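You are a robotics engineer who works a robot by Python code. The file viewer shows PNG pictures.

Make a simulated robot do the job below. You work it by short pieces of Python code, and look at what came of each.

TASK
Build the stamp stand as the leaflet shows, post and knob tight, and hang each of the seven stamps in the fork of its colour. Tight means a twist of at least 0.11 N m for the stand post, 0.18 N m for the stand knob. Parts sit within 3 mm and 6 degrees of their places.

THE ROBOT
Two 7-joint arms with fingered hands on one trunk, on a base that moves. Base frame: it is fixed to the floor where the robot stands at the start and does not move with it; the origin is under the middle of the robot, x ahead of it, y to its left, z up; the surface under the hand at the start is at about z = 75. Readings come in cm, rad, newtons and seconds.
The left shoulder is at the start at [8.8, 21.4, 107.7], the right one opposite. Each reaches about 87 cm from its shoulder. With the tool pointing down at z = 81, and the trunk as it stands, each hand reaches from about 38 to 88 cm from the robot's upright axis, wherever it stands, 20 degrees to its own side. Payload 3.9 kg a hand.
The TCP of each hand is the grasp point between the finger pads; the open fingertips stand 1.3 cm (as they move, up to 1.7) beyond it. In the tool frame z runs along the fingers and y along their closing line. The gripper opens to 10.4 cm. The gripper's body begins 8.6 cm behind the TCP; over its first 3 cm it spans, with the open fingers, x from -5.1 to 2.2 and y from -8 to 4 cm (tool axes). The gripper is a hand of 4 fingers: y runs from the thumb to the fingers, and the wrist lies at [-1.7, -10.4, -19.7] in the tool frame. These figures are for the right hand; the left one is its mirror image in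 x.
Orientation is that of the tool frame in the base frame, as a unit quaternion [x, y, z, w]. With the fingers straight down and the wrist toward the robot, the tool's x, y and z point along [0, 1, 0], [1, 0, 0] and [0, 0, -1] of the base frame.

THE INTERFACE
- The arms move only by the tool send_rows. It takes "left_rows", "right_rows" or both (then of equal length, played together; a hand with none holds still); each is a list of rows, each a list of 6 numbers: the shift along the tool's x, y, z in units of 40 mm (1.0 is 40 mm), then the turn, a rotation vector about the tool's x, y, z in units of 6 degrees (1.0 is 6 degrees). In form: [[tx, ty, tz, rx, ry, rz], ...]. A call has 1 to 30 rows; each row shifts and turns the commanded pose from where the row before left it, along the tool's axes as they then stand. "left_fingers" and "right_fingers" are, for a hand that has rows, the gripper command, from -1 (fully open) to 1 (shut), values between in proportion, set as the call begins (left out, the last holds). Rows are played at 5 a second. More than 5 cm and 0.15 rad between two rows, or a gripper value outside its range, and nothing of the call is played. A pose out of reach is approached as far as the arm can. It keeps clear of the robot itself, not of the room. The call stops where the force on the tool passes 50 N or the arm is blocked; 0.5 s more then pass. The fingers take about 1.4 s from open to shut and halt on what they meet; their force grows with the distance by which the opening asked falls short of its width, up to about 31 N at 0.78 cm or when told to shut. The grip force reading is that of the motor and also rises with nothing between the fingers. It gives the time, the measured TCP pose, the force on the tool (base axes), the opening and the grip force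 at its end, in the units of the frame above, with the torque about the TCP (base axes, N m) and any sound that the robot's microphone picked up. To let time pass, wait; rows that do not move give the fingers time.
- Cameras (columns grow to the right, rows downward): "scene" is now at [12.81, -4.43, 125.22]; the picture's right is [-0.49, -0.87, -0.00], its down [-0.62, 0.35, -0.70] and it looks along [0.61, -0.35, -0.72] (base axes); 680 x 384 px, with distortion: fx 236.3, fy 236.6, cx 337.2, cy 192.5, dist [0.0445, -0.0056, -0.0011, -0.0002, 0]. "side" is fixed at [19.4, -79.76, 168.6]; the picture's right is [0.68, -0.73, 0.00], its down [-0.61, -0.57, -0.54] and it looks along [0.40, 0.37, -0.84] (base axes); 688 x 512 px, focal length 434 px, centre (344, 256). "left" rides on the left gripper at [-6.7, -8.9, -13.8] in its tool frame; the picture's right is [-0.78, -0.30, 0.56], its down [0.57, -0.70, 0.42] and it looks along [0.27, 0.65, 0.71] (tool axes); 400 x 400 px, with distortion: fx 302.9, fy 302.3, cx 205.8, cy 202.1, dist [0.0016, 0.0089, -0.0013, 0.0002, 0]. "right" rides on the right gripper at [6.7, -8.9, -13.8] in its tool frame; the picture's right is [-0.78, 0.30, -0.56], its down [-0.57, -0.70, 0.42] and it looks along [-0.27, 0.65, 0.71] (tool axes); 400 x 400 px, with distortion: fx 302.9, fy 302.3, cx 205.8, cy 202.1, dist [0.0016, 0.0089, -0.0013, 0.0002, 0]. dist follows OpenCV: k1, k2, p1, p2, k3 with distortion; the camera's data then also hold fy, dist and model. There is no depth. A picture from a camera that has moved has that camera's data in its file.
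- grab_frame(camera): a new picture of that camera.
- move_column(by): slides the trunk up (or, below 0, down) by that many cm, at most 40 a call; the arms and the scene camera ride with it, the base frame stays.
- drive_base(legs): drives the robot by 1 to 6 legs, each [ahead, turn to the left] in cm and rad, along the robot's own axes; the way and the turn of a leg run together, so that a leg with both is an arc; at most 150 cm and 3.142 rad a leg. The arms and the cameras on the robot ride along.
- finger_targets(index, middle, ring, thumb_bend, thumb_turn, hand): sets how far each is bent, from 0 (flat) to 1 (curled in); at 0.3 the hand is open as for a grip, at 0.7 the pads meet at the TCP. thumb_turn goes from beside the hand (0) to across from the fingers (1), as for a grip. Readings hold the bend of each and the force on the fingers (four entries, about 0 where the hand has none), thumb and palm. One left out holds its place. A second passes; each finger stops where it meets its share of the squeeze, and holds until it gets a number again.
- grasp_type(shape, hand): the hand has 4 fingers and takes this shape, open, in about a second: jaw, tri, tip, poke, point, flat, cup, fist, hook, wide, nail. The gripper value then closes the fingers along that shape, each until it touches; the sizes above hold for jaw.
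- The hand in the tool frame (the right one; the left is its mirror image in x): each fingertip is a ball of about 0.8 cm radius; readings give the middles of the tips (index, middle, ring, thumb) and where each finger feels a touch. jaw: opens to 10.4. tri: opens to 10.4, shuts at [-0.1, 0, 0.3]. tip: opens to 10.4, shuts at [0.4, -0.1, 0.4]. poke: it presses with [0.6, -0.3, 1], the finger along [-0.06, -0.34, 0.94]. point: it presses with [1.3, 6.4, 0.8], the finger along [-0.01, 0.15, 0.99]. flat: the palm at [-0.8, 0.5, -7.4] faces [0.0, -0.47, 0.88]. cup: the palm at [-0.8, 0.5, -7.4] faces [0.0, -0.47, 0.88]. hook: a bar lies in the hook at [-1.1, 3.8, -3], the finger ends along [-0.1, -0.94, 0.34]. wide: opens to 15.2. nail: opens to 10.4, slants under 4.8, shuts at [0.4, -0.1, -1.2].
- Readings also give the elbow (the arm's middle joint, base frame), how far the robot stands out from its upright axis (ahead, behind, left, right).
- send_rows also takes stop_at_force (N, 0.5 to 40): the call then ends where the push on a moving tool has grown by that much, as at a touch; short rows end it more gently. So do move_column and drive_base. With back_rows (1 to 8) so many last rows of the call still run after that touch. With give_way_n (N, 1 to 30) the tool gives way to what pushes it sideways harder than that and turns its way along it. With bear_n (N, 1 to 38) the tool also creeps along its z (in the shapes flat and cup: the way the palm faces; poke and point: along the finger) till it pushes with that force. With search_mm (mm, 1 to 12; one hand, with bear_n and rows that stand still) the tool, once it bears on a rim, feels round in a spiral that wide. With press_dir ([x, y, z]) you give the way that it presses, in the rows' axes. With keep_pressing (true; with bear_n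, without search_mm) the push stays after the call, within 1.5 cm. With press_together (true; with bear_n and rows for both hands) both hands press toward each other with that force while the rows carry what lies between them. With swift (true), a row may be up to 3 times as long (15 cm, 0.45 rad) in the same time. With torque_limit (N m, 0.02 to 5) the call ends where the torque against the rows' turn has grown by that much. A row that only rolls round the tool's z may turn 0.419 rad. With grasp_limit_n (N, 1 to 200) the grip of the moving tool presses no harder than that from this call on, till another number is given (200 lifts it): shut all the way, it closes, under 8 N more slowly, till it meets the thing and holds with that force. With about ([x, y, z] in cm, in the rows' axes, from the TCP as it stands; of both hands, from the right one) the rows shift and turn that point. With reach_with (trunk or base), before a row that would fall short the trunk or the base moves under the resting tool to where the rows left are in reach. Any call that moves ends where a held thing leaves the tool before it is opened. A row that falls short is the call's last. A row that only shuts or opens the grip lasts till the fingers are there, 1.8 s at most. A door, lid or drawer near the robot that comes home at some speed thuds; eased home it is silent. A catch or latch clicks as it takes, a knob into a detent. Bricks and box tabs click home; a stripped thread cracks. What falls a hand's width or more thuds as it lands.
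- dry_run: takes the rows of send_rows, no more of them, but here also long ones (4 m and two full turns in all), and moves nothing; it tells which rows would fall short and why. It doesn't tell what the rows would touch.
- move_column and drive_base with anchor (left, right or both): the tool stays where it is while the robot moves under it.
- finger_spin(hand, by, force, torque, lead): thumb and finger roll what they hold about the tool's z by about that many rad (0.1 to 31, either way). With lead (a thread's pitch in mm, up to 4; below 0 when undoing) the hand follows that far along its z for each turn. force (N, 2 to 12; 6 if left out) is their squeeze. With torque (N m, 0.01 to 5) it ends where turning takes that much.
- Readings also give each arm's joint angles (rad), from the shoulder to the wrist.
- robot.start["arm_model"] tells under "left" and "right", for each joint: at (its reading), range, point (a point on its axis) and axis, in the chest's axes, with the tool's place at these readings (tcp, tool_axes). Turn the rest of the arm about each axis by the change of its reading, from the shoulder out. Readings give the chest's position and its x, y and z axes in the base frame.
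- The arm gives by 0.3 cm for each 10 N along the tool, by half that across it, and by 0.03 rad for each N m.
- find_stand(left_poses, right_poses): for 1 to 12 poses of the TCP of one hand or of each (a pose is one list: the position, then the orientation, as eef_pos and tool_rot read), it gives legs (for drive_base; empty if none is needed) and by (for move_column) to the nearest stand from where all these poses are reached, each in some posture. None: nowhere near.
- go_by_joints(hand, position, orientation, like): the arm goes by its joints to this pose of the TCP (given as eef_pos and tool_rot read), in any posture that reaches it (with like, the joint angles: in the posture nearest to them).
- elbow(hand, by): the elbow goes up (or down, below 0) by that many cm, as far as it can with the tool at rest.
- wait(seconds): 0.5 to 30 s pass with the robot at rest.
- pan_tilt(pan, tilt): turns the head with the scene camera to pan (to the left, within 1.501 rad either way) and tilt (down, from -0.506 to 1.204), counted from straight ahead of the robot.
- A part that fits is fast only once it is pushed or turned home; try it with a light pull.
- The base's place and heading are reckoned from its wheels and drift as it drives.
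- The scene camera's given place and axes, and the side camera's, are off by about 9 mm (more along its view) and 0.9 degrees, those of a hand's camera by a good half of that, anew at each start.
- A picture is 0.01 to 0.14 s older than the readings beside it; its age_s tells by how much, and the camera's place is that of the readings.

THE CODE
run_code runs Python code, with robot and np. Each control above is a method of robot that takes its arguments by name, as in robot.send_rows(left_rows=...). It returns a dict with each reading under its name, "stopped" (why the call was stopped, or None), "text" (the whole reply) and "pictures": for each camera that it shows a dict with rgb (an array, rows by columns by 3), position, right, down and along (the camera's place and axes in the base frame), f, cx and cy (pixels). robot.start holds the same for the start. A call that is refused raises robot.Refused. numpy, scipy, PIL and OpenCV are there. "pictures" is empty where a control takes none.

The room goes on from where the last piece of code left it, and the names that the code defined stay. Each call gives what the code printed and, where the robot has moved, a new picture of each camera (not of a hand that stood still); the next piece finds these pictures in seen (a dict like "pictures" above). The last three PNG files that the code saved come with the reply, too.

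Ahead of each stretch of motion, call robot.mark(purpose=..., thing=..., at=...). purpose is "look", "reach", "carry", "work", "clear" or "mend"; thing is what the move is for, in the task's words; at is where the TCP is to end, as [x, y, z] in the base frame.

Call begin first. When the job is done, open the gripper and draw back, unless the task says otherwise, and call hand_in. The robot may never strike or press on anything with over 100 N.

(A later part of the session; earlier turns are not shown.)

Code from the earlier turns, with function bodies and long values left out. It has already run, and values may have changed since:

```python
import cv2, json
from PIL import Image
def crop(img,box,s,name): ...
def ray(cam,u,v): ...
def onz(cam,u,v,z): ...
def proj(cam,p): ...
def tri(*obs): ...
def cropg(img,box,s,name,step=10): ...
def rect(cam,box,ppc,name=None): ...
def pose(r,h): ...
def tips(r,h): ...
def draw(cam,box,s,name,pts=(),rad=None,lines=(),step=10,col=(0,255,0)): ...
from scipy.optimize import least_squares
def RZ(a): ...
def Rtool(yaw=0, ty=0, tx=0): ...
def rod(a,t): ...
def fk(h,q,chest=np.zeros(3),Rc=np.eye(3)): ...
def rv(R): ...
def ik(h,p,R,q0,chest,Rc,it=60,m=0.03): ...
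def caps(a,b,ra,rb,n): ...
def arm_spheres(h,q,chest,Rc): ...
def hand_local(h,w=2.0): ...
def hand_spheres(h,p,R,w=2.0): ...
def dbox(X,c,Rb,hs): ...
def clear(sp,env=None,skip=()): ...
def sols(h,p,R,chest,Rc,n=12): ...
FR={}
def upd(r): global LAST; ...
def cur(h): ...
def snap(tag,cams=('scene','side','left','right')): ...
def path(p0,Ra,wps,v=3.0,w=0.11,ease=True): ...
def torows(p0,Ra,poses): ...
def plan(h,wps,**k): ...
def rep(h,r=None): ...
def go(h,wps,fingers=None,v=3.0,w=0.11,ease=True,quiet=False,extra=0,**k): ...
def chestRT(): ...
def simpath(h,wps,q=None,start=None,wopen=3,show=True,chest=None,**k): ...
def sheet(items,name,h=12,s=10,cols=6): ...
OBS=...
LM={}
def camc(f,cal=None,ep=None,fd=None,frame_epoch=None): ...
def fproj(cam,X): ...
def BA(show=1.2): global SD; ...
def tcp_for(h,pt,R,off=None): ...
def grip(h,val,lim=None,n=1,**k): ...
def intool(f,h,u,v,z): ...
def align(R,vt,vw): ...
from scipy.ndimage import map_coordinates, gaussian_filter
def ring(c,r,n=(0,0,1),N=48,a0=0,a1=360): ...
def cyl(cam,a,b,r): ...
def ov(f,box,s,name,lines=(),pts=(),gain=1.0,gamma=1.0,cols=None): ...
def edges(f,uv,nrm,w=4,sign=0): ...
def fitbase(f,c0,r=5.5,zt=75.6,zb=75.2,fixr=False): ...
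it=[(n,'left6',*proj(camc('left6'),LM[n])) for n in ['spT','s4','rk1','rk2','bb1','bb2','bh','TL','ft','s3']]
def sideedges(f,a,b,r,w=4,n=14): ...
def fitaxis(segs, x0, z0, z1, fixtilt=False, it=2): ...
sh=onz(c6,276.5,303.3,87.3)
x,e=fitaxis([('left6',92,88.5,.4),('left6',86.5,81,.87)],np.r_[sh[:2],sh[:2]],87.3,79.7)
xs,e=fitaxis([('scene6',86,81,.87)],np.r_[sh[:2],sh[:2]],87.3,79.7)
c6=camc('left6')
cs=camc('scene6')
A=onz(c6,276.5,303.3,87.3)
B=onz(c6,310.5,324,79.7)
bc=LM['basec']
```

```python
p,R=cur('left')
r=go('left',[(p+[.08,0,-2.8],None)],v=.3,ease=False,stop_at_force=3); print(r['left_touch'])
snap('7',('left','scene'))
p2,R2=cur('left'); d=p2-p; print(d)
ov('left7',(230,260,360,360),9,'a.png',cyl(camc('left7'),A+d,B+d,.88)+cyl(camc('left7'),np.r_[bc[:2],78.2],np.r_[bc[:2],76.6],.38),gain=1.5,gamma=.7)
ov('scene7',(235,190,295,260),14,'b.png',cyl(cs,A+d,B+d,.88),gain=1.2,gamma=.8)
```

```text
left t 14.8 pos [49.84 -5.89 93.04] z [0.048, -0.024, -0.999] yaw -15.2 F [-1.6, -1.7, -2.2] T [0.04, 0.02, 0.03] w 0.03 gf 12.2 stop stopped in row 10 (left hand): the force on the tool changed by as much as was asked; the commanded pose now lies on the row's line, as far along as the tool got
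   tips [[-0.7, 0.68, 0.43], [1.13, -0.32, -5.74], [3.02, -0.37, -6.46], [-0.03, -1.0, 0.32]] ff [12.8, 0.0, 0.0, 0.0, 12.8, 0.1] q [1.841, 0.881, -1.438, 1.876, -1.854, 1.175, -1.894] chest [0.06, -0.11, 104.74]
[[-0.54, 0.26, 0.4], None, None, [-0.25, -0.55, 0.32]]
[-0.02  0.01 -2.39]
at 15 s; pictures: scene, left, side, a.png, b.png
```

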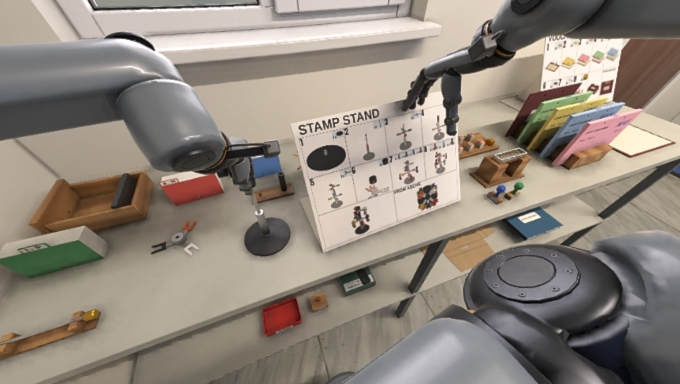

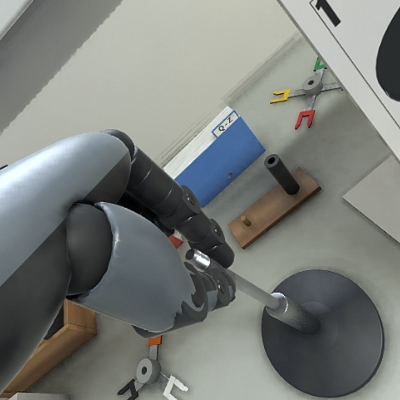

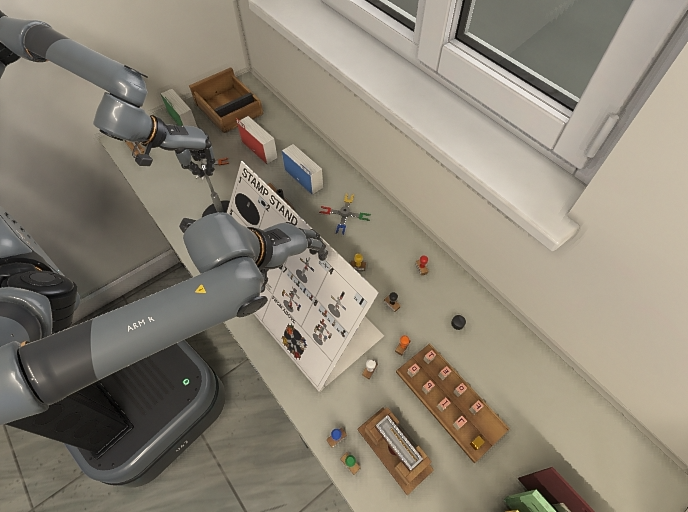

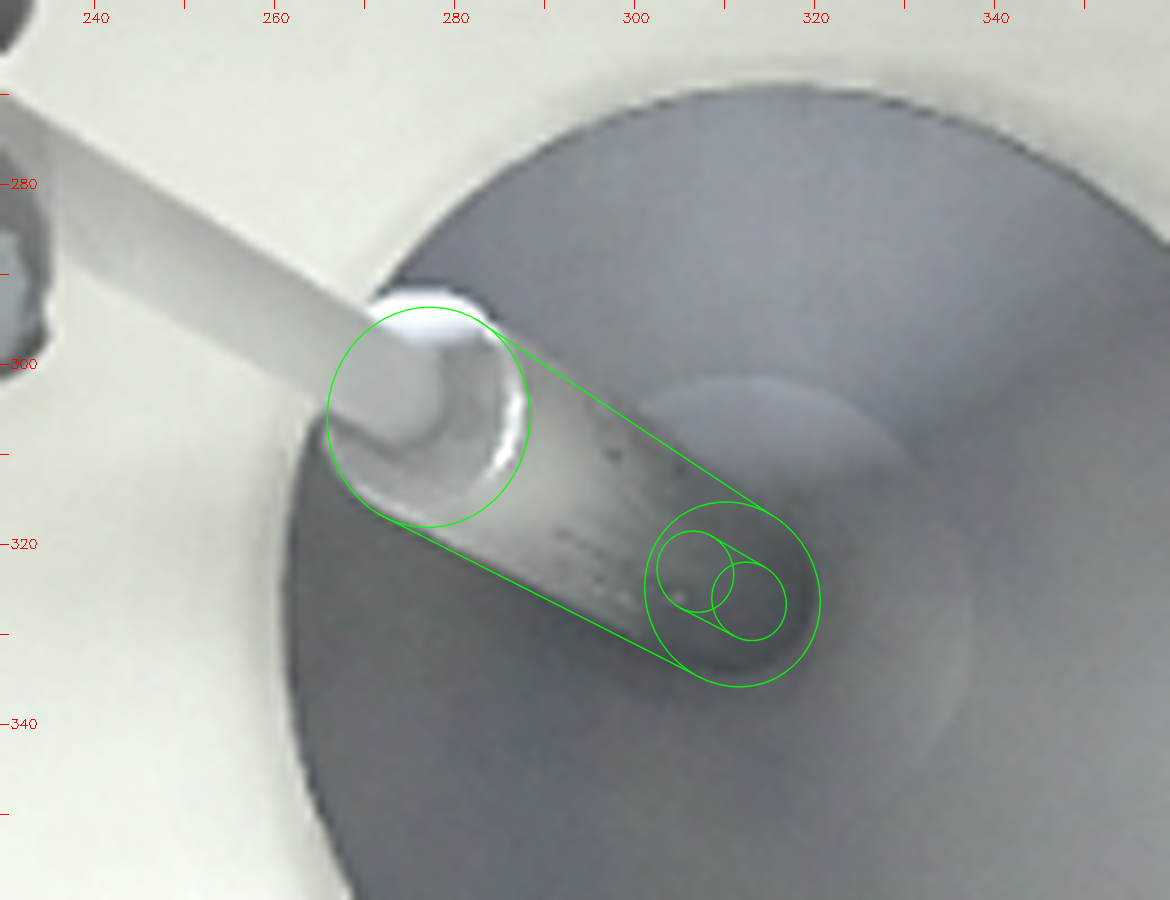

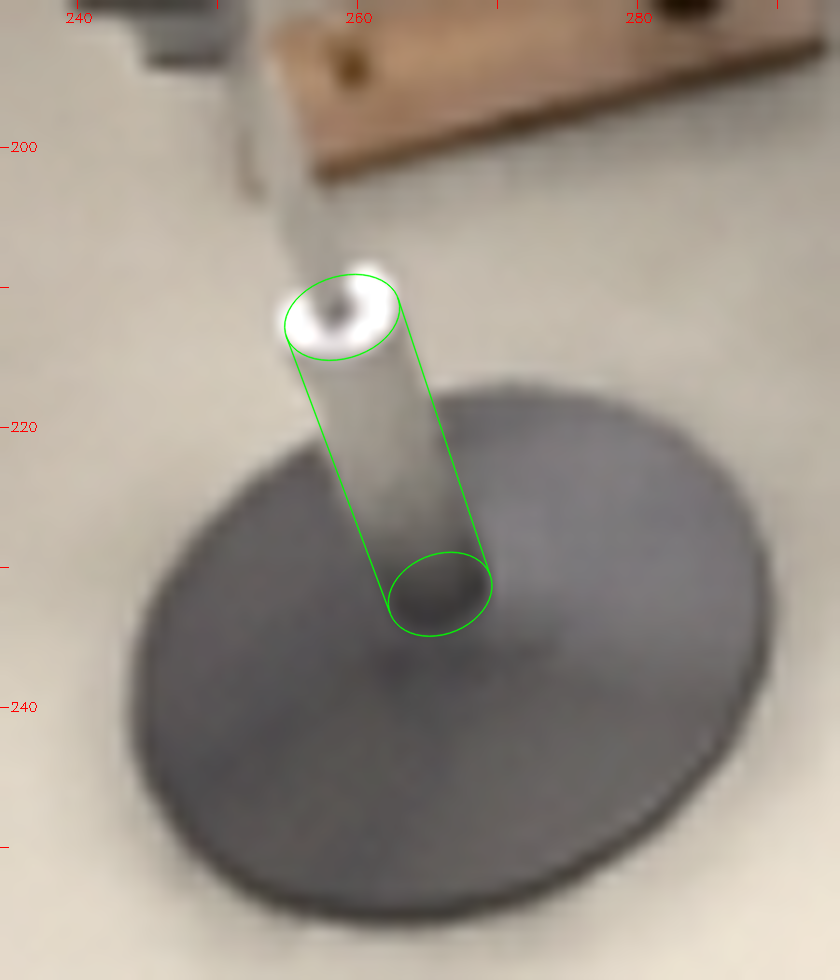

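```python
robot.mark(purpose='work',thing='stand post',at=[49.85,-5.9,92.4])
r=upd(robot.finger_spin(hand='left',by=12,force=8,torque=0.16,lead=1.25)); print(r['text'])
snap('8',('left','scene'))
ov('left8',(170,230,360,360),6,'a.png',cyl(camc('left8'),A+d,B+d,.88),gain=1.5,gamma=.7)
ov('scene8',(235,190,295,260),14,'b.png',cyl(cs,A+d,B+d,.88),gain=1.2,gamma=.8)
```

```text
time: 25.6
left_eef_pos: [50.11, -5.79, 92.96]
left_tool_rot: [-0.607, 0.794, -0.024, 0.017]
left_ft_force: [2.7, -0.1, 1.1]
left_mean force: [2.42, 0.5, 0.24]
left_wrist_torque: [-0.02, -0.03, -0.03]
left_grip_width: 0.01
left_grip_force: 7.7
left_shape: tip
left_bend: [0.72, 1.0, 1.0, 0.7, 1.0]
left_finger forces: [0.4, 0.0, 0.0, 0.0, 0.0, 0.0]
left_fingertips: [[-0.68, -0.11, 0.24], [1.15, -0.22, -5.82], [3.0, -0.57, -6.43], [0.12, -0.6, 0.31]]
left_touch: [[0.0, 0.44, -1.12], -, -, -]
left_joint angles: [1.861, 0.314, -1.719, 0.815, -0.745, 1.957, 0.567]
left_elbow: [36.5, 16.98, 114.04]
right_eef_pos: [42.08, -43.56, 101.36]
right_tool_rot: [0.707, 0.708, -0.001, -0.001]
right_ft_force: [-0.5, 0.0, -0.4]
right_mean force: [0.06, -0.01, 0.09]
right_wrist_torque: [0.0, 0.01, 0.04]
right_grip_width: 10.35
right_grip_force: 0.0
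right_shape: jaw
right_bend: [0.3, 0.3, 0.3, 0.3, 0.98]
right_finger forces: [0.0, 0.1, 0.0, 0.0, 0.1, 0.0]
right_fingertips: [[1.17, 5.88, 0.22], [-1.11, 5.96, 0.43], [-3.47, 5.9, 0.03], [0.03, -5.96, 0.07]]
right_joint angles: [0.822, 2.559, -1.011, 2.014, -0.689, 0.766, 2.822]
right_elbow: [-2.38, -41.33, 123.99]
trunk travel left (down, up): [-50.0, 44.0]
robot x, y, heading: [-0.35, -0.17, 0.001]
stands out: [67.8, 23.5, 28.7, 55.8]
chest position: [0.13, -0.09, 104.74]
chest axes: [[1.0, 0.0, -0.0007], [0.0, 1.0, 0.0001], [0.0007, -0.0001, 1.0]]
head pan, tilt: [-0.517, 0.798]
fingers rolled: 0.0
strokes: 0
stopped: the grip shut on nothing
at 26 s; pictures: scene, left, side, a.png, b.png
```

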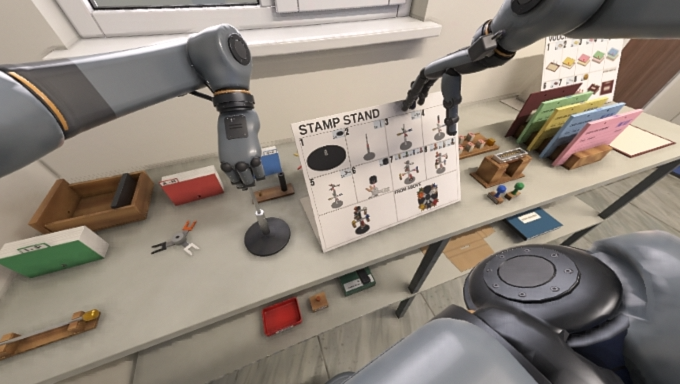

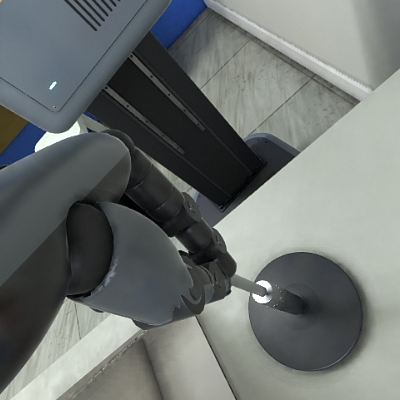

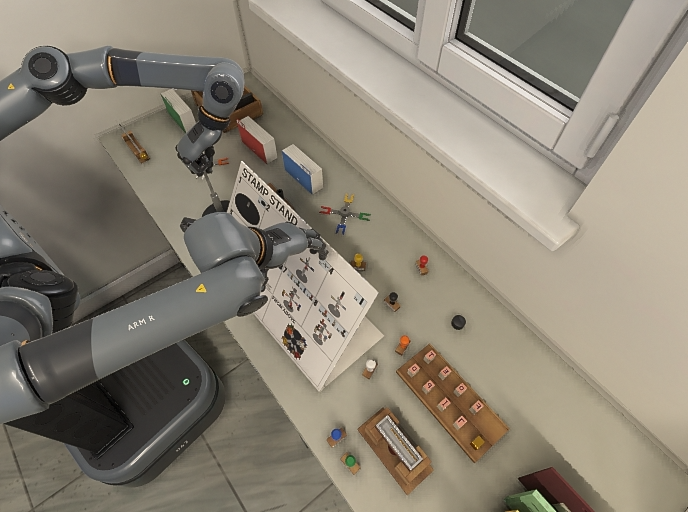

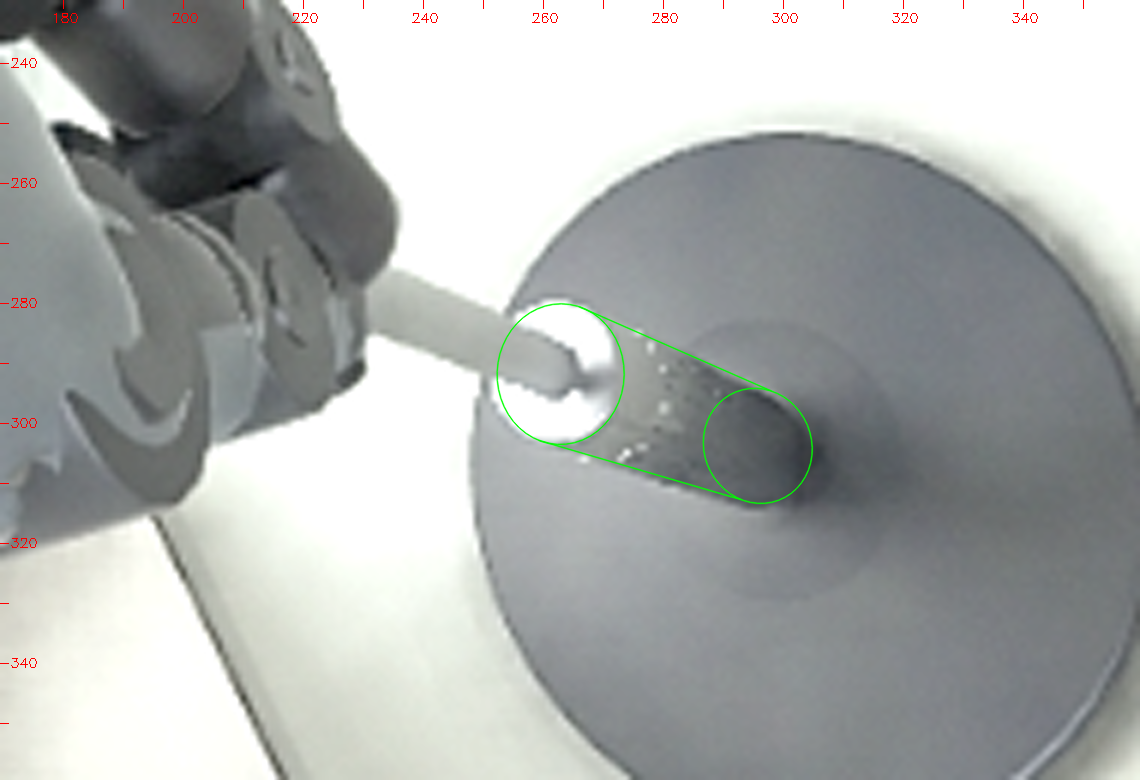

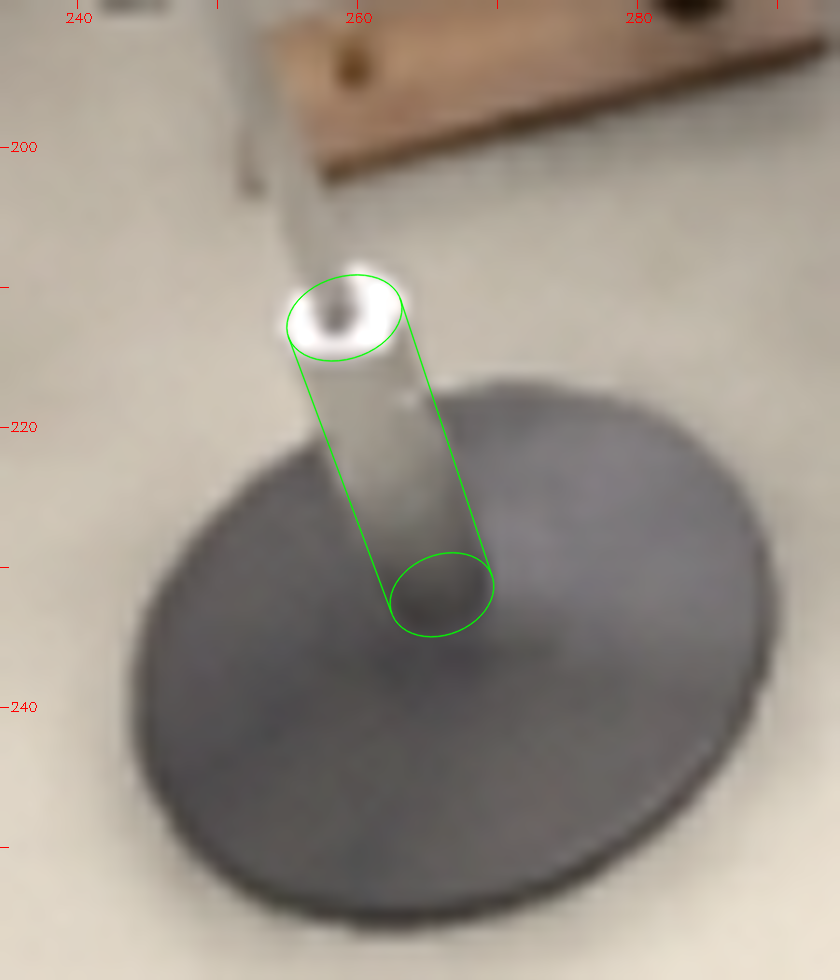

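```python
def yawof(h):
    y=cur(h)[1][:,1]; return np.degrees(np.arctan2(y[1],y[0]))
print(yawof('left'))
it=[(n,'side8',*proj(camc('side0'),LM[n])) for n in ['TL','BR']]
snap('8',('side',)); it+=[(n,'side0',u,v) for n,f,u,v in it]+[('TL','scene8',290.5,123),('TL','scene0',290.5,123)]
sheet(it,'a.png')
print(fitbase('left8',LM['basec'],zt=75.9,zb=75.5),fitbase('scene8',LM['basec'],zt=75.9,zb=75.5),fitbase('scene0',LM['basec'],zt=75.9,zb=75.5))
AX=np.array([49.65,-6.15]); PO=np.array([-.35,-.1,.33])
def onaxis(h,yaw,z,off): R=Rtool(yaw); return (np.r_[AX,z]-R@off,R)
wps=[onaxis('left',y,92.6,PO) for y in np.arange(165,-76,-15)]
rows=torows(*cur('left'),wps); print(robot.dry_run(left_rows=rows)['text'])
o=simpath('left',wps); print(np.array([np.r_[x[4],x[1],x[2][0],x[3][0]] for x in o])[::3])
```

```text
164.79825368578938
(array([49.59, -6.24]), np.float64(5.609317701288655), np.int64(67), np.float64(0.013453411860185227)) (array([49.71, -6.11]), np.float64(5.627051268470277), np.int64(69), np.float64(0.030732011375312673)) (array([49.7 , -6.11]), np.float64(5.606274180609123), np.int64(72), np.float64(0.02517154842084901))
left hand would fall short: row 17 (row 17: joint 7 at its end (1 is at the shoulder); short by 0.1 cm and 0.297 rad; another posture of the arm reaches the last pose; with reach_with the robot looks for a place from which the rows are in reach)
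left fingertips at the last pose, as now bent (base frame): [[49.2, -6.3, 92.7], [50.9, -5.7, 98.7], [52.7, -5.0, 99.4], [49.8, -5.6, 92.6]]
max ik err 21.27 arm (np.float64(0.6476417080927277), 'lwall') hand (np.float64(3.4458529318627327), 'leaf') q end [ 1.12  1.12 -0.77  1.79 -1.62  1.04 -2.97]
[[ 1.86  0.29 -1.75  0.79 -0.7   1.98  0.57  0.    6.6   5.56]
 [ 2.05  0.2  -2.1   0.79 -0.49  1.98  0.2   0.01  5.    4.26]
 [ 2.13  0.17 -2.14  0.84 -0.59  1.97 -0.1   0.    4.03  3.65]
 [ 2.2   0.18 -2.11  0.95 -0.74  1.9  -0.36  0.    4.14  3.98]
 [ 2.26  0.23 -2.08  1.1  -0.88  1.79 -0.58  0.    5.28  4.77]
 [ 2.32  0.3  -2.04  1.26 -1.02  1.66 -0.78  0.    7.04  3.45]
 [ 2.36  0.38 -2.01  1.42 -1.16  1.5  -0.97  0.    9.03  4.29]
 [ 2.37  0.49 -1.98  1.57 -1.29  1.34 -1.16  0.   10.99  6.7 ]
 [ 2.36  0.6  -1.96  1.7  -1.42  1.17 -1.37  0.   12.76  9.51]
 [ 2.32  0.72 -1.94  1.79 -1.51  1.   -1.63  0.   14.24  9.05]
 [ 2.24  0.84 -1.9   1.83 -1.52  0.83 -1.98  0.   14.75  8.34]
 [ 2.11  0.93 -1.84  1.82 -1.41  0.71 -2.46  0.   11.33  7.16]
 [ 1.73  0.98 -1.47  1.75 -1.38  0.83 -2.97  0.01  7.49  6.3 ]
 [ 1.96  1.41 -1.85  1.74 -1.04  0.47 -2.97 10.2   0.96  5.95]]
at 26 s; pictures: scene, side, a.png
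```

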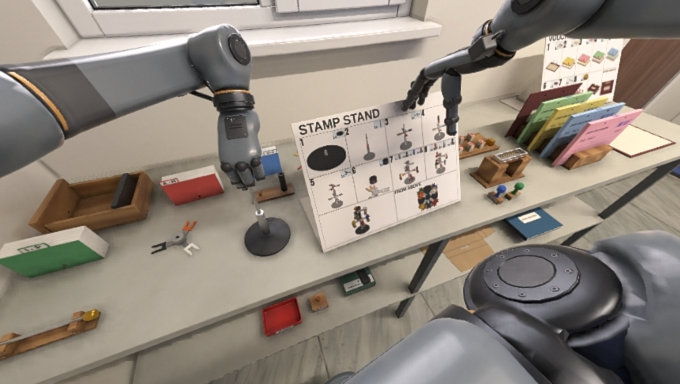

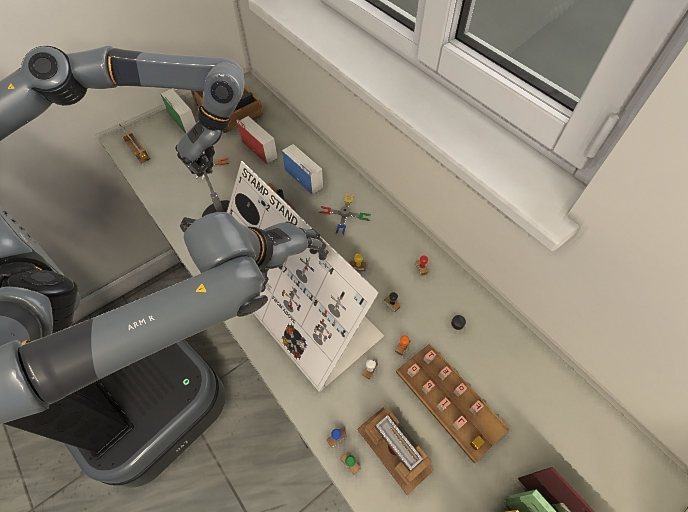

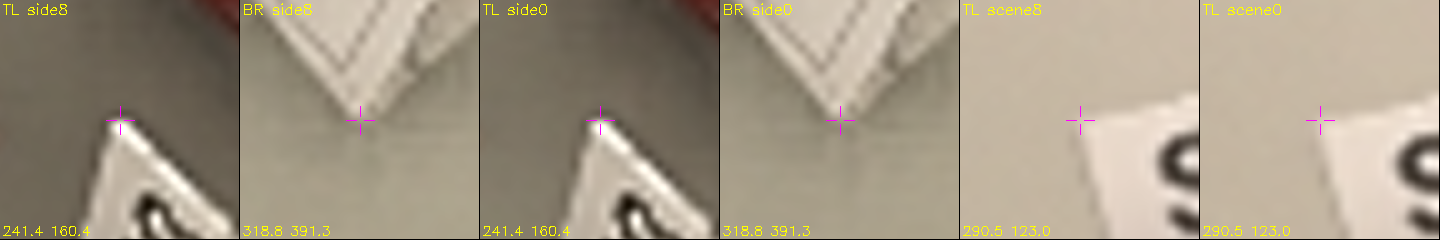

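```python
AX=np.array([49.62,-6.2])
robot.mark(purpose='mend',thing='stand post',at=onaxis('left',165,92.55,PO)[0].tolist())
p,R=cur('left')
rows=[[0.]*6]*2+plan('left',[onaxis('left',165,92.55,PO)],v=.2,w=.02,ease=False)
r=upd(robot.send_rows(left_rows=rows,left_fingers=0.55)); rep('left')
snap('9',('left',))
p,R=cur('left'); print(R.T@(np.r_[AX,92.55]-p))
ov('left9',(150,200,380,380),5,'a.png',cyl(camc('left9'),np.r_[AX,85],np.r_[AX,95.2],.4)+[ring(np.r_[AX,85],.9)],gain=1.2,gamma=.8)
```

```text
left t 28.2 pos [49.36 -6.66 92.93] z [0.006, -0.001, -1.0] yaw 165.2 F [1.8, -0.3, -0.2] T [-0.04, -0.02, -0.01] w 2.26 gf 0.1 stop None
   tips [[-0.78, 1.91, 0.39], [1.15, -0.3, -4.61], [3.08, -0.71, -5.37], [-0.12, -2.0, 0.38]] ff [0.0, 0.0, 0.0, 0.0, 0.1, 0.0] q [1.85, 0.262, -1.724, 0.749, -0.717, 2.005, 0.576] chest [0.09, -0.1, 104.75]
[-0.51 -0.13  0.38]
at 28 s; pictures: scene, left, side, a.png
```

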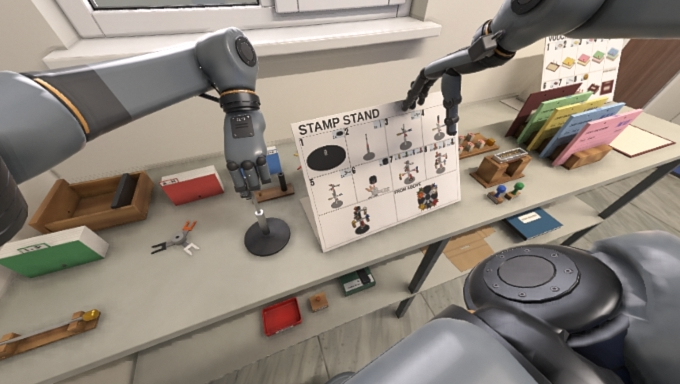

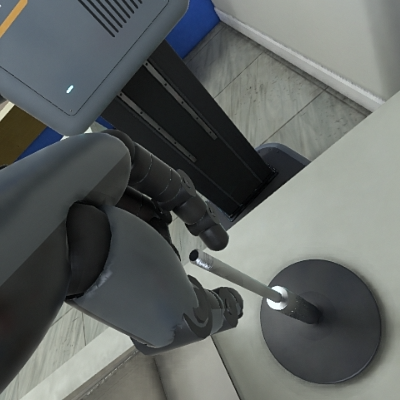

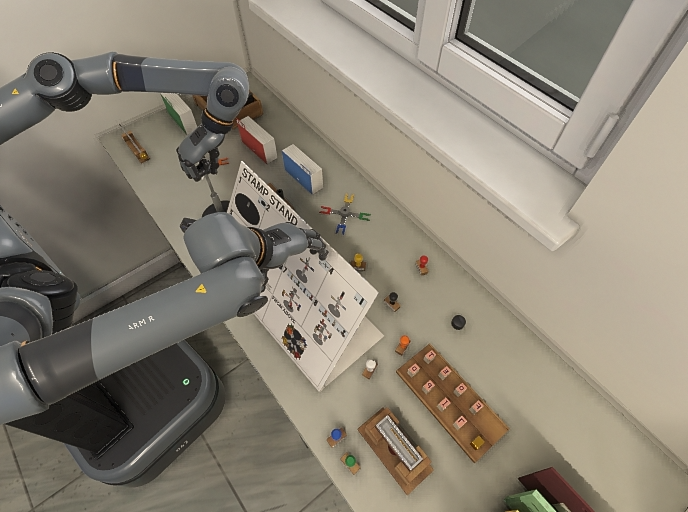

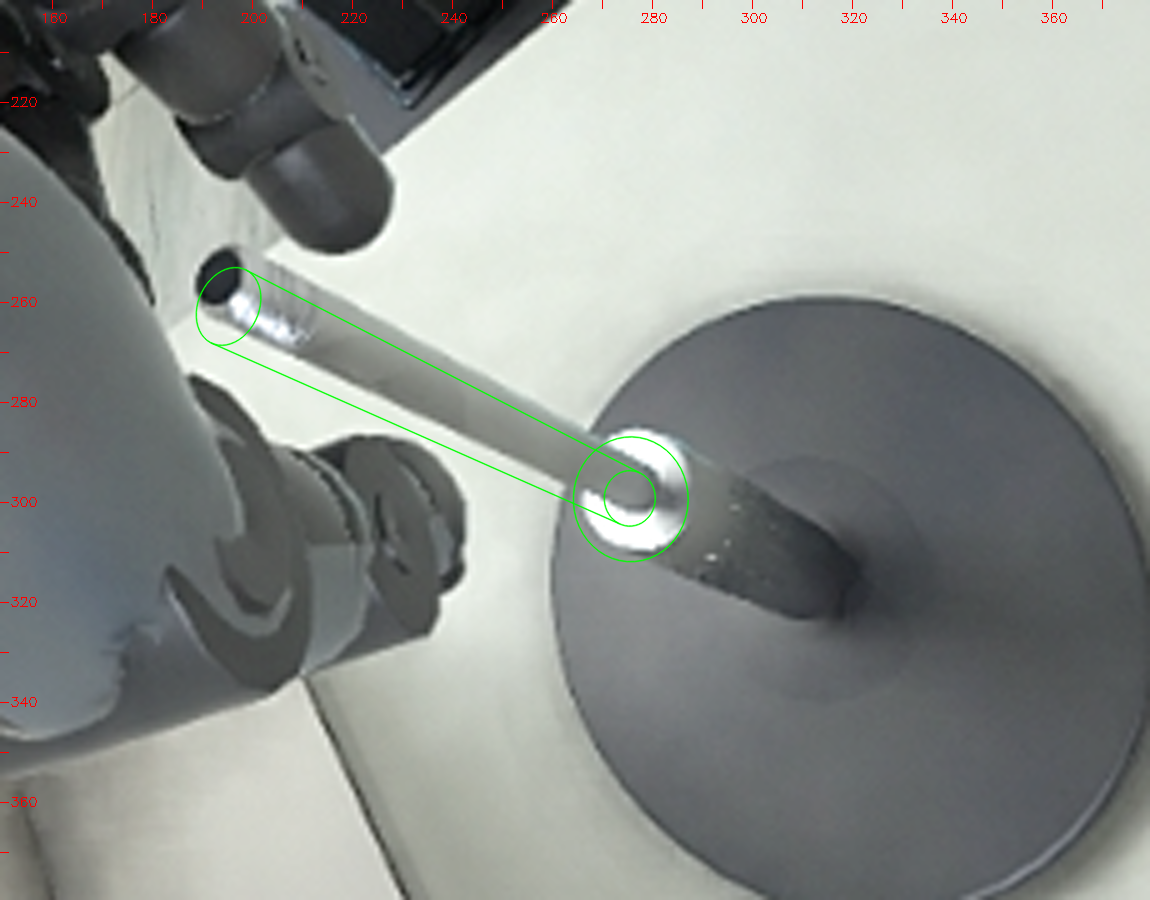

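```python
t=intool('left9','left',193.7,255.2,-2.2); s_=intool('left9','left',276.2,297.8,7.95); print(t,s_)
def spinrows(deg,step):
    n=int(np.ceil(abs(deg)/step))+1; w=np.ones(n); w[0]=w[-1]=.5; w=w/w.sum()*deg
    return [[0,0,0,0,0,float(x/6)] for x in w]
robot.mark(purpose='work',thing='stand post',at=onaxis('left',-45,92.5,PO)[0].tolist())
r=grip('left',1,12); print(r['left_touch'])
def ctr(r,h):
    t=r[h+'_touch']
    return None if t[0] is None or t[3] is None else (np.array(t[0])+np.array(t[3]))/2
c=ctr(r,'left'); print(c)
if c is not None:
    p,R=cur('left'); print('axis',p+R@c)
    rows=spinrows(210,11)
    for x in rows: x[2]=.07/4/len(rows)
    r=upd(robot.send_rows(left_rows=rows,about=[float(c[0]),float(c[1]),0.],torque_limit=0.1)); rep('left'); print(r['left_touch'])
    p,R=cur('left'); c=ctr(r,'left'); print('axis',None if c is None else p+R@c)
snap('10',('left','scene'))
```

```text
[-0.49  0.23 -2.2 ] [-0.6  -0.03  7.95]
left t 29.5 pos [49.38 -6.63 92.89] z [0.006, -0.001, -1.0] yaw 165.2 F [-0.4, 0.1, 0.2] T [0.02, 0.02, -0.03] w 0.23 gf 5.4 stop None
   tips [[-0.69, 0.7, 0.43], [1.11, -0.3, -4.89], [3.05, -0.68, -5.68], [0.1, -1.01, 0.27]] ff [6.8, 0.0, 0.0, 0.1, 6.4, 0.0] q [1.85, 0.264, -1.724, 0.75, -0.717, 2.005, 0.576] chest [0.11, -0.1, 104.74]
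[[-0.64, 0.14, 0.45], None, None, [-0.31, -0.45, 0.29]]
[-0.47 -0.15  0.37]
axis [49.65 -6.21 92.52]
left t 32.9 pos [49.5  -5.67 92.88] z [-0.002, 0.001, -1.0] yaw 33.0 F [1.2, 2.1, 0.0] T [0.01, 0.01, 0.02] w 0.02 gf 12.1 stop stopped in row 15 (left hand): the held thing left the tool; the commanded pose is now the measured one
   tips [[-0.69, 0.7, 0.43], [1.04, -0.3, -4.55], [3.0, -0.72, -5.42], [0.08, -0.46, 0.23]] ff [0.5, 0.1, 0.0, 0.0, 2.2, 0.0] q [2.281, 0.548, -1.873, 1.604, -1.419, 1.386, -1.192] chest [0.08, -0.1, 104.74]
[[-0.9, -0.01, 0.43], None, None, [-0.54, -0.48, 0.24]]
axis [49.69 -6.41 92.54]
at 33 s; pictures: scene, left, side
```

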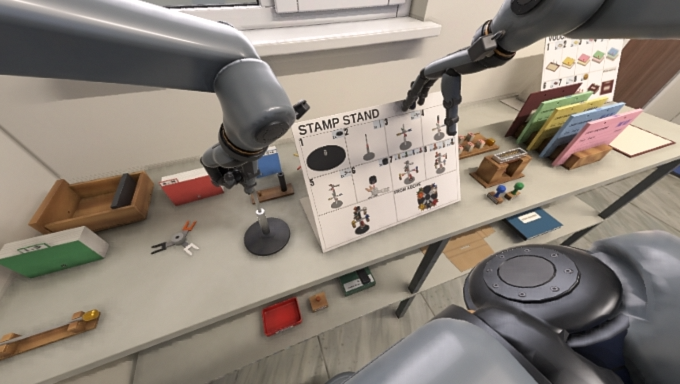

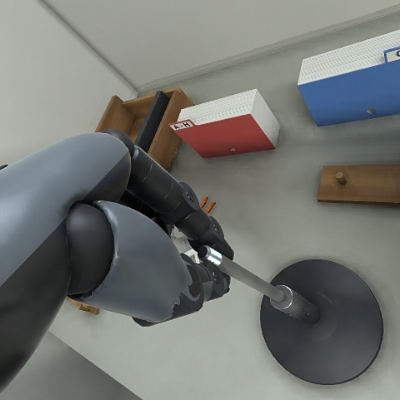

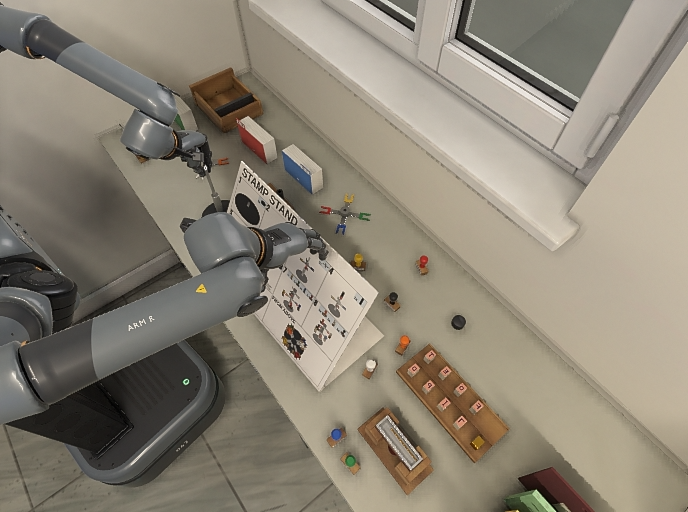

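```python
robot.mark(purpose='mend',thing='stand post',at=[49.7,-6.3,92.9])
r=upd(robot.grasp_type(shape='tri',hand='left')); rep('left')
snap('11',('left','scene'))
print(fitbase('left11',LM['basec'],zt=75.9,zb=75.5),fitbase('scene11',LM['basec'],zt=75.9,zb=75.5))
ov('left11',(150,200,390,390),5,'a.png',cyl(camc('left11'),np.r_[AX,85],np.r_[AX,95.1],.38)+[ring(np.r_[AX,85],.88),ring(np.r_[AX,77.3],.88)],gain=1.2,gamma=.8)
ov('scene11',(225,170,295,260),12,'b.png',[ring(np.r_[AX,85],.88),ring(np.r_[AX,77.3],.88)],gain=1.2,gamma=.8)
```

```text
left t 33.8 pos [49.5  -5.71 92.85] z [0.0, 0.0, -1.0] yaw 33.3 F [0.2, -0.3, -0.3] T [-0.01, -0.01, -0.04] w 9.73 gf 0.0 stop None
   tips [[-1.15, 5.41, 0.42], [1.07, 5.67, 0.4], [3.0, -0.72, -5.42], [0.15, -5.42, 0.25]] ff [0.0, 0.0, 0.0, 0.1, 0.1, 0.0] q [2.281, 0.545, -1.873, 1.6, -1.417, 1.389, -1.187] chest [0.11, -0.05, 104.74]
(array([49.6 , -6.02]), np.float64(5.578438832368484), np.int64(69), np.float64(0.009169042126407234)) (array([49.7 , -6.09]), np.float64(5.608563176567895), np.int64(68), np.float64(0.03286030509648086))
at 34 s; pictures: scene, left, side, a.png, b.png
```

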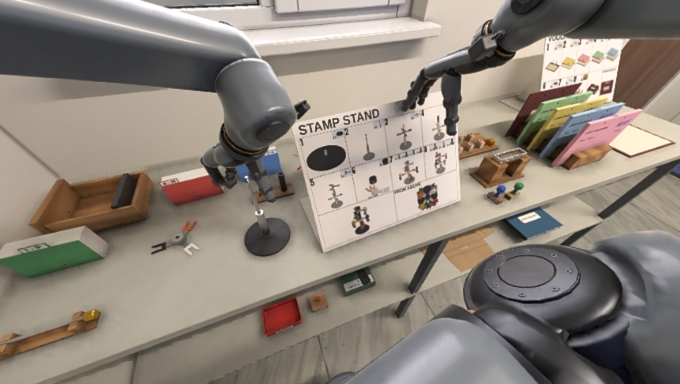

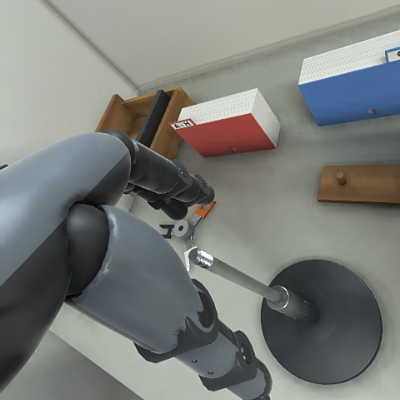

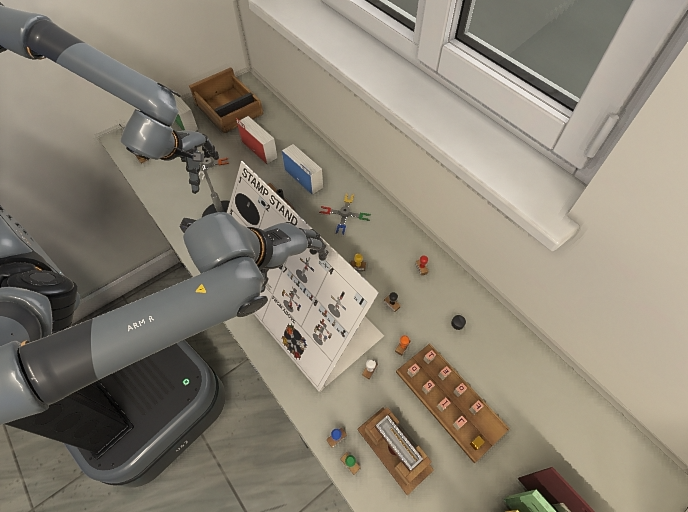

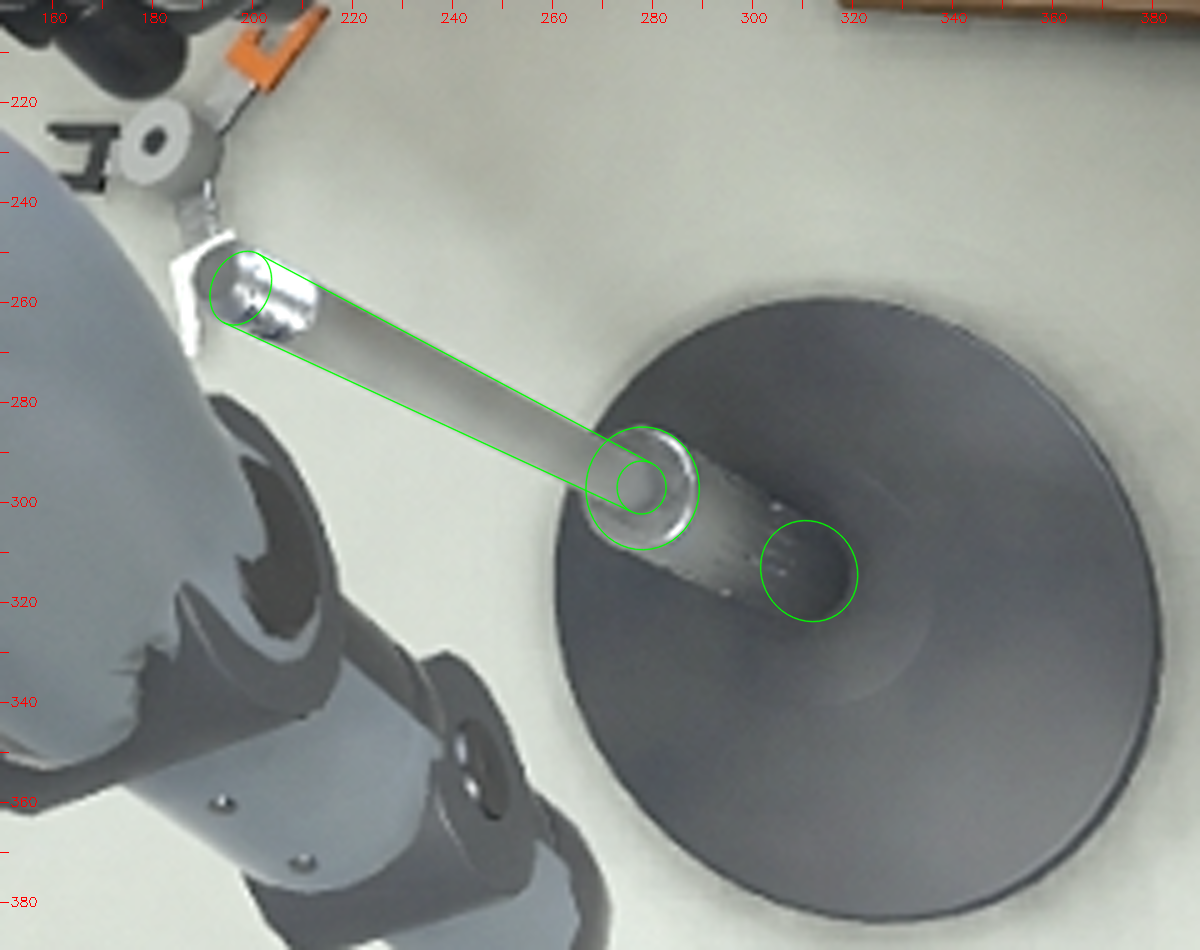

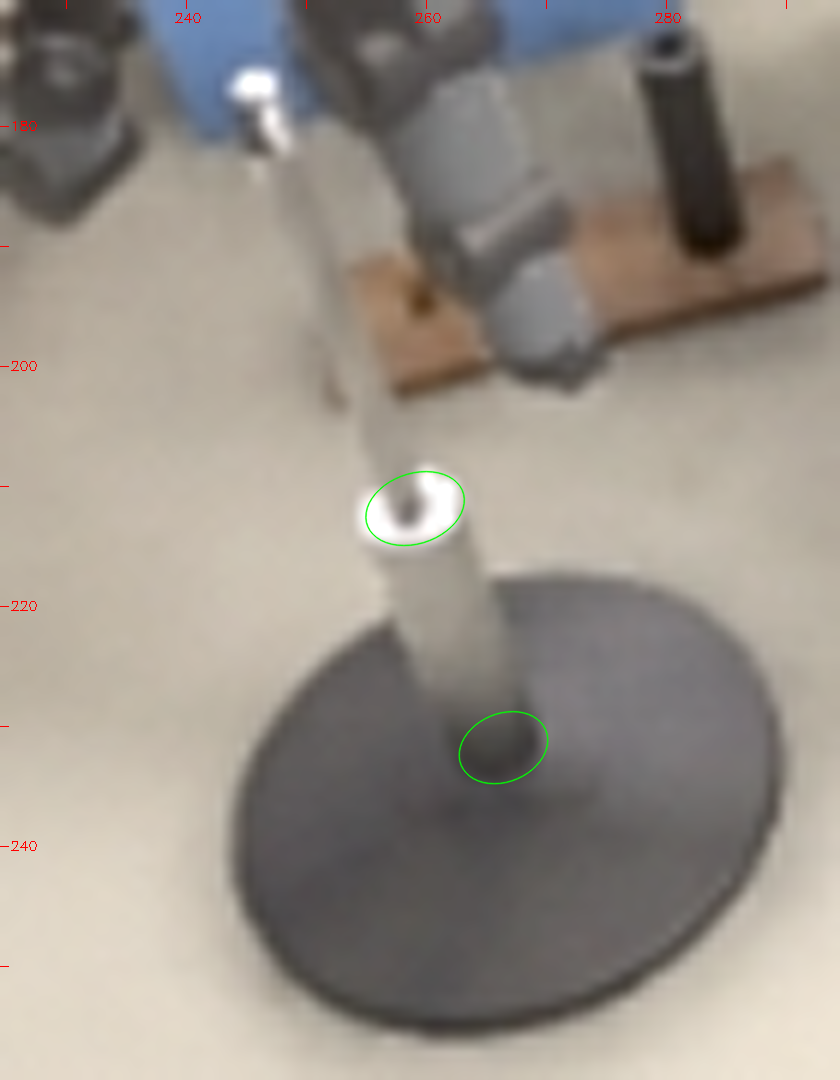

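```python
AX=np.array([49.63,-6.17]); PT=np.array([.15,0,.33])
go('left',[onaxis('left',33,92.5,PT)],fingers=.55,v=.2,ease=False)
r=grip('left',1,12,n=3); print(r['left_touch'])
p,R=cur('left'); print(R.T@(np.r_[AX,92.5]-p))
snap('12',('left',))
cropg(FR['left12']['rgb'],(150,200,300,340),7,'a.png')
```

```text
left t 35.2 pos [49.73 -6.15 93.01] z [0.003, 0.001, -1.0] yaw 33.4 F [-0.4, 0.6, 0.7] T [0.01, -0.03, 0.02] w 2.86 gf 1.6 stop None
   tips [[-0.88, 2.31, 0.35], [1.02, 2.15, 0.38], [3.0, -0.72, -5.42], [-0.04, -2.26, 0.36]] ff [0.0, 0.1, 0.0, 0.1, 0.1, 0.1] q [2.278, 0.525, -1.868, 1.578, -1.414, 1.395, -1.19] chest [0.0, 0.03, 104.7]
left t 37.3 pos [49.82 -6.25 92.83] z [0.003, 0.001, -1.0] yaw 33.4 F [1.5, -1.5, 0.3] T [-0.01, -0.04, 0.04] w 0.01 gf 8.9 stop None
   tips [[-0.69, 0.38, 0.4], [1.13, 0.35, 0.33], [3.0, -0.77, -6.07], [0.0, -0.83, 0.22]] ff [6.4, 3.7, 0.0, 0.0, 7.7, 0.1] q [2.278, 0.524, -1.868, 1.576, -1.415, 1.393, -1.19] chest [0.02, -0.0, 104.7]
[[-0.2, 0.22, 0.46], [0.54, 0.17, 0.23], None, [0.06, -0.29, 0.3]]
[ 0.17 -0.12  0.33]
at 37 s; pictures: scene, left, side, a.png
```

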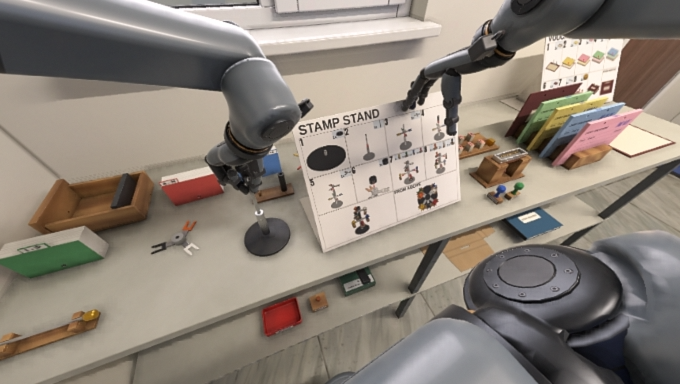

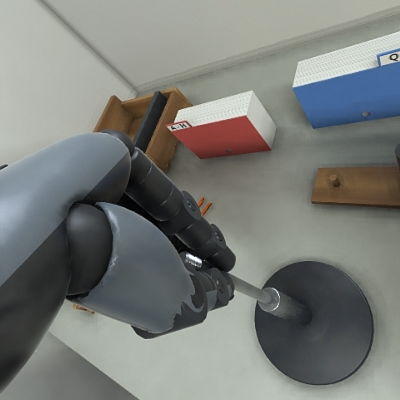

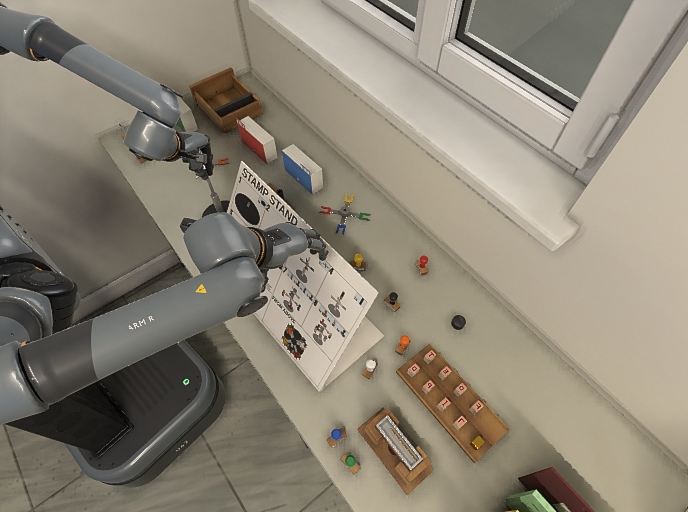

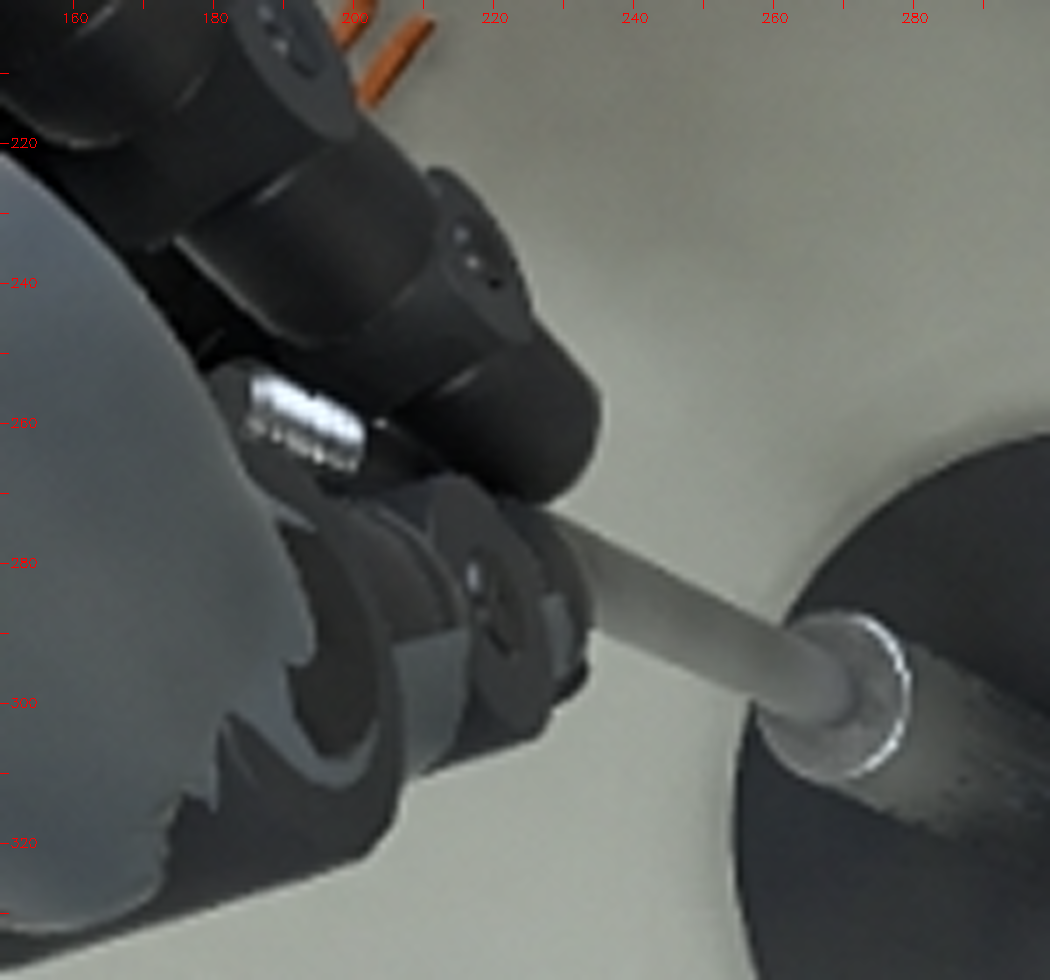

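```python
robot.mark(purpose='work',thing='stand post',at=onaxis('left',-45,92.5,PT)[0].tolist())
def ctr3(r,h):
    t=r[h+'_touch']
    if any(t[i] is None for i in (0,1,3)): return None
    a=np.array([t[0],t[1],t[3]]); A=2*(a[1:,:2]-a[0,:2]); b=(a[1:,:2]**2).sum(1)-(a[0,:2]**2).sum()
    return np.r_[np.linalg.solve(A,b),a[:,2].mean()]
def stroke(h,deg,about,step=11,lim=0.1,lead=.125,**k):
    rows=spinrows(deg,step)
    for x in rows: x[2]=lead*(x[5]*6/360)/4
    kw={h+'_rows':rows+[[0.]*6]*k.pop('still',0)}
    if lim: kw['torque_limit']=lim
    r=upd(robot.send_rows(about=[float(about[0]),float(about[1]),0.],**kw,**k)); rep(h); return r
r=stroke('left',78,[.15,.05]); print(r['left_touch'],ctr3(r,'left'))
p,R=cur('left'); print(p+R@ctr3(r,'left'))
snap('13',('left','scene'))
print(fitbase('left13',LM['basec'],zt=75.9,zb=75.5),fitbase('scene13',LM['basec'],zt=75.9,zb=75.5))
```

```text
left t 39.5 pos [49.44 -6.03 92.84] z [0.001, 0.007, -1.0] yaw -45.1 F [-1.6, 0.9, -0.9] T [0.02, 0.02, 0.03] w 0.01 gf 12.3 stop None
   tips [[-0.69, 0.04, 0.23], [1.16, 0.03, 0.06], [3.0, -0.5, -6.31], [0.03, -0.4, 0.22]] ff [1.3, 8.2, 0.0, 0.1, 11.8, 0.0] q [1.963, 0.965, -1.696, 1.81, -1.41, 0.752, -2.653] chest [-0.01, 0.05, 104.69]
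[[-0.2, 0.6, -1.18], [0.59, 0.53, -0.09], None, [-0.08, 0.0, 0.21]] [ 0.18  0.36 -0.35]
[49.82 -6.16 93.19]
(array([49.68, -6.11]), np.float64(5.6006973005516825), np.int64(68), np.float64(0.008748242063868261)) (array([49.73, -6.1 ]), np.float64(5.598453906492256), np.int64(69), np.float64(0.026812492044424374))
at 39 s; pictures: scene, left, side
```

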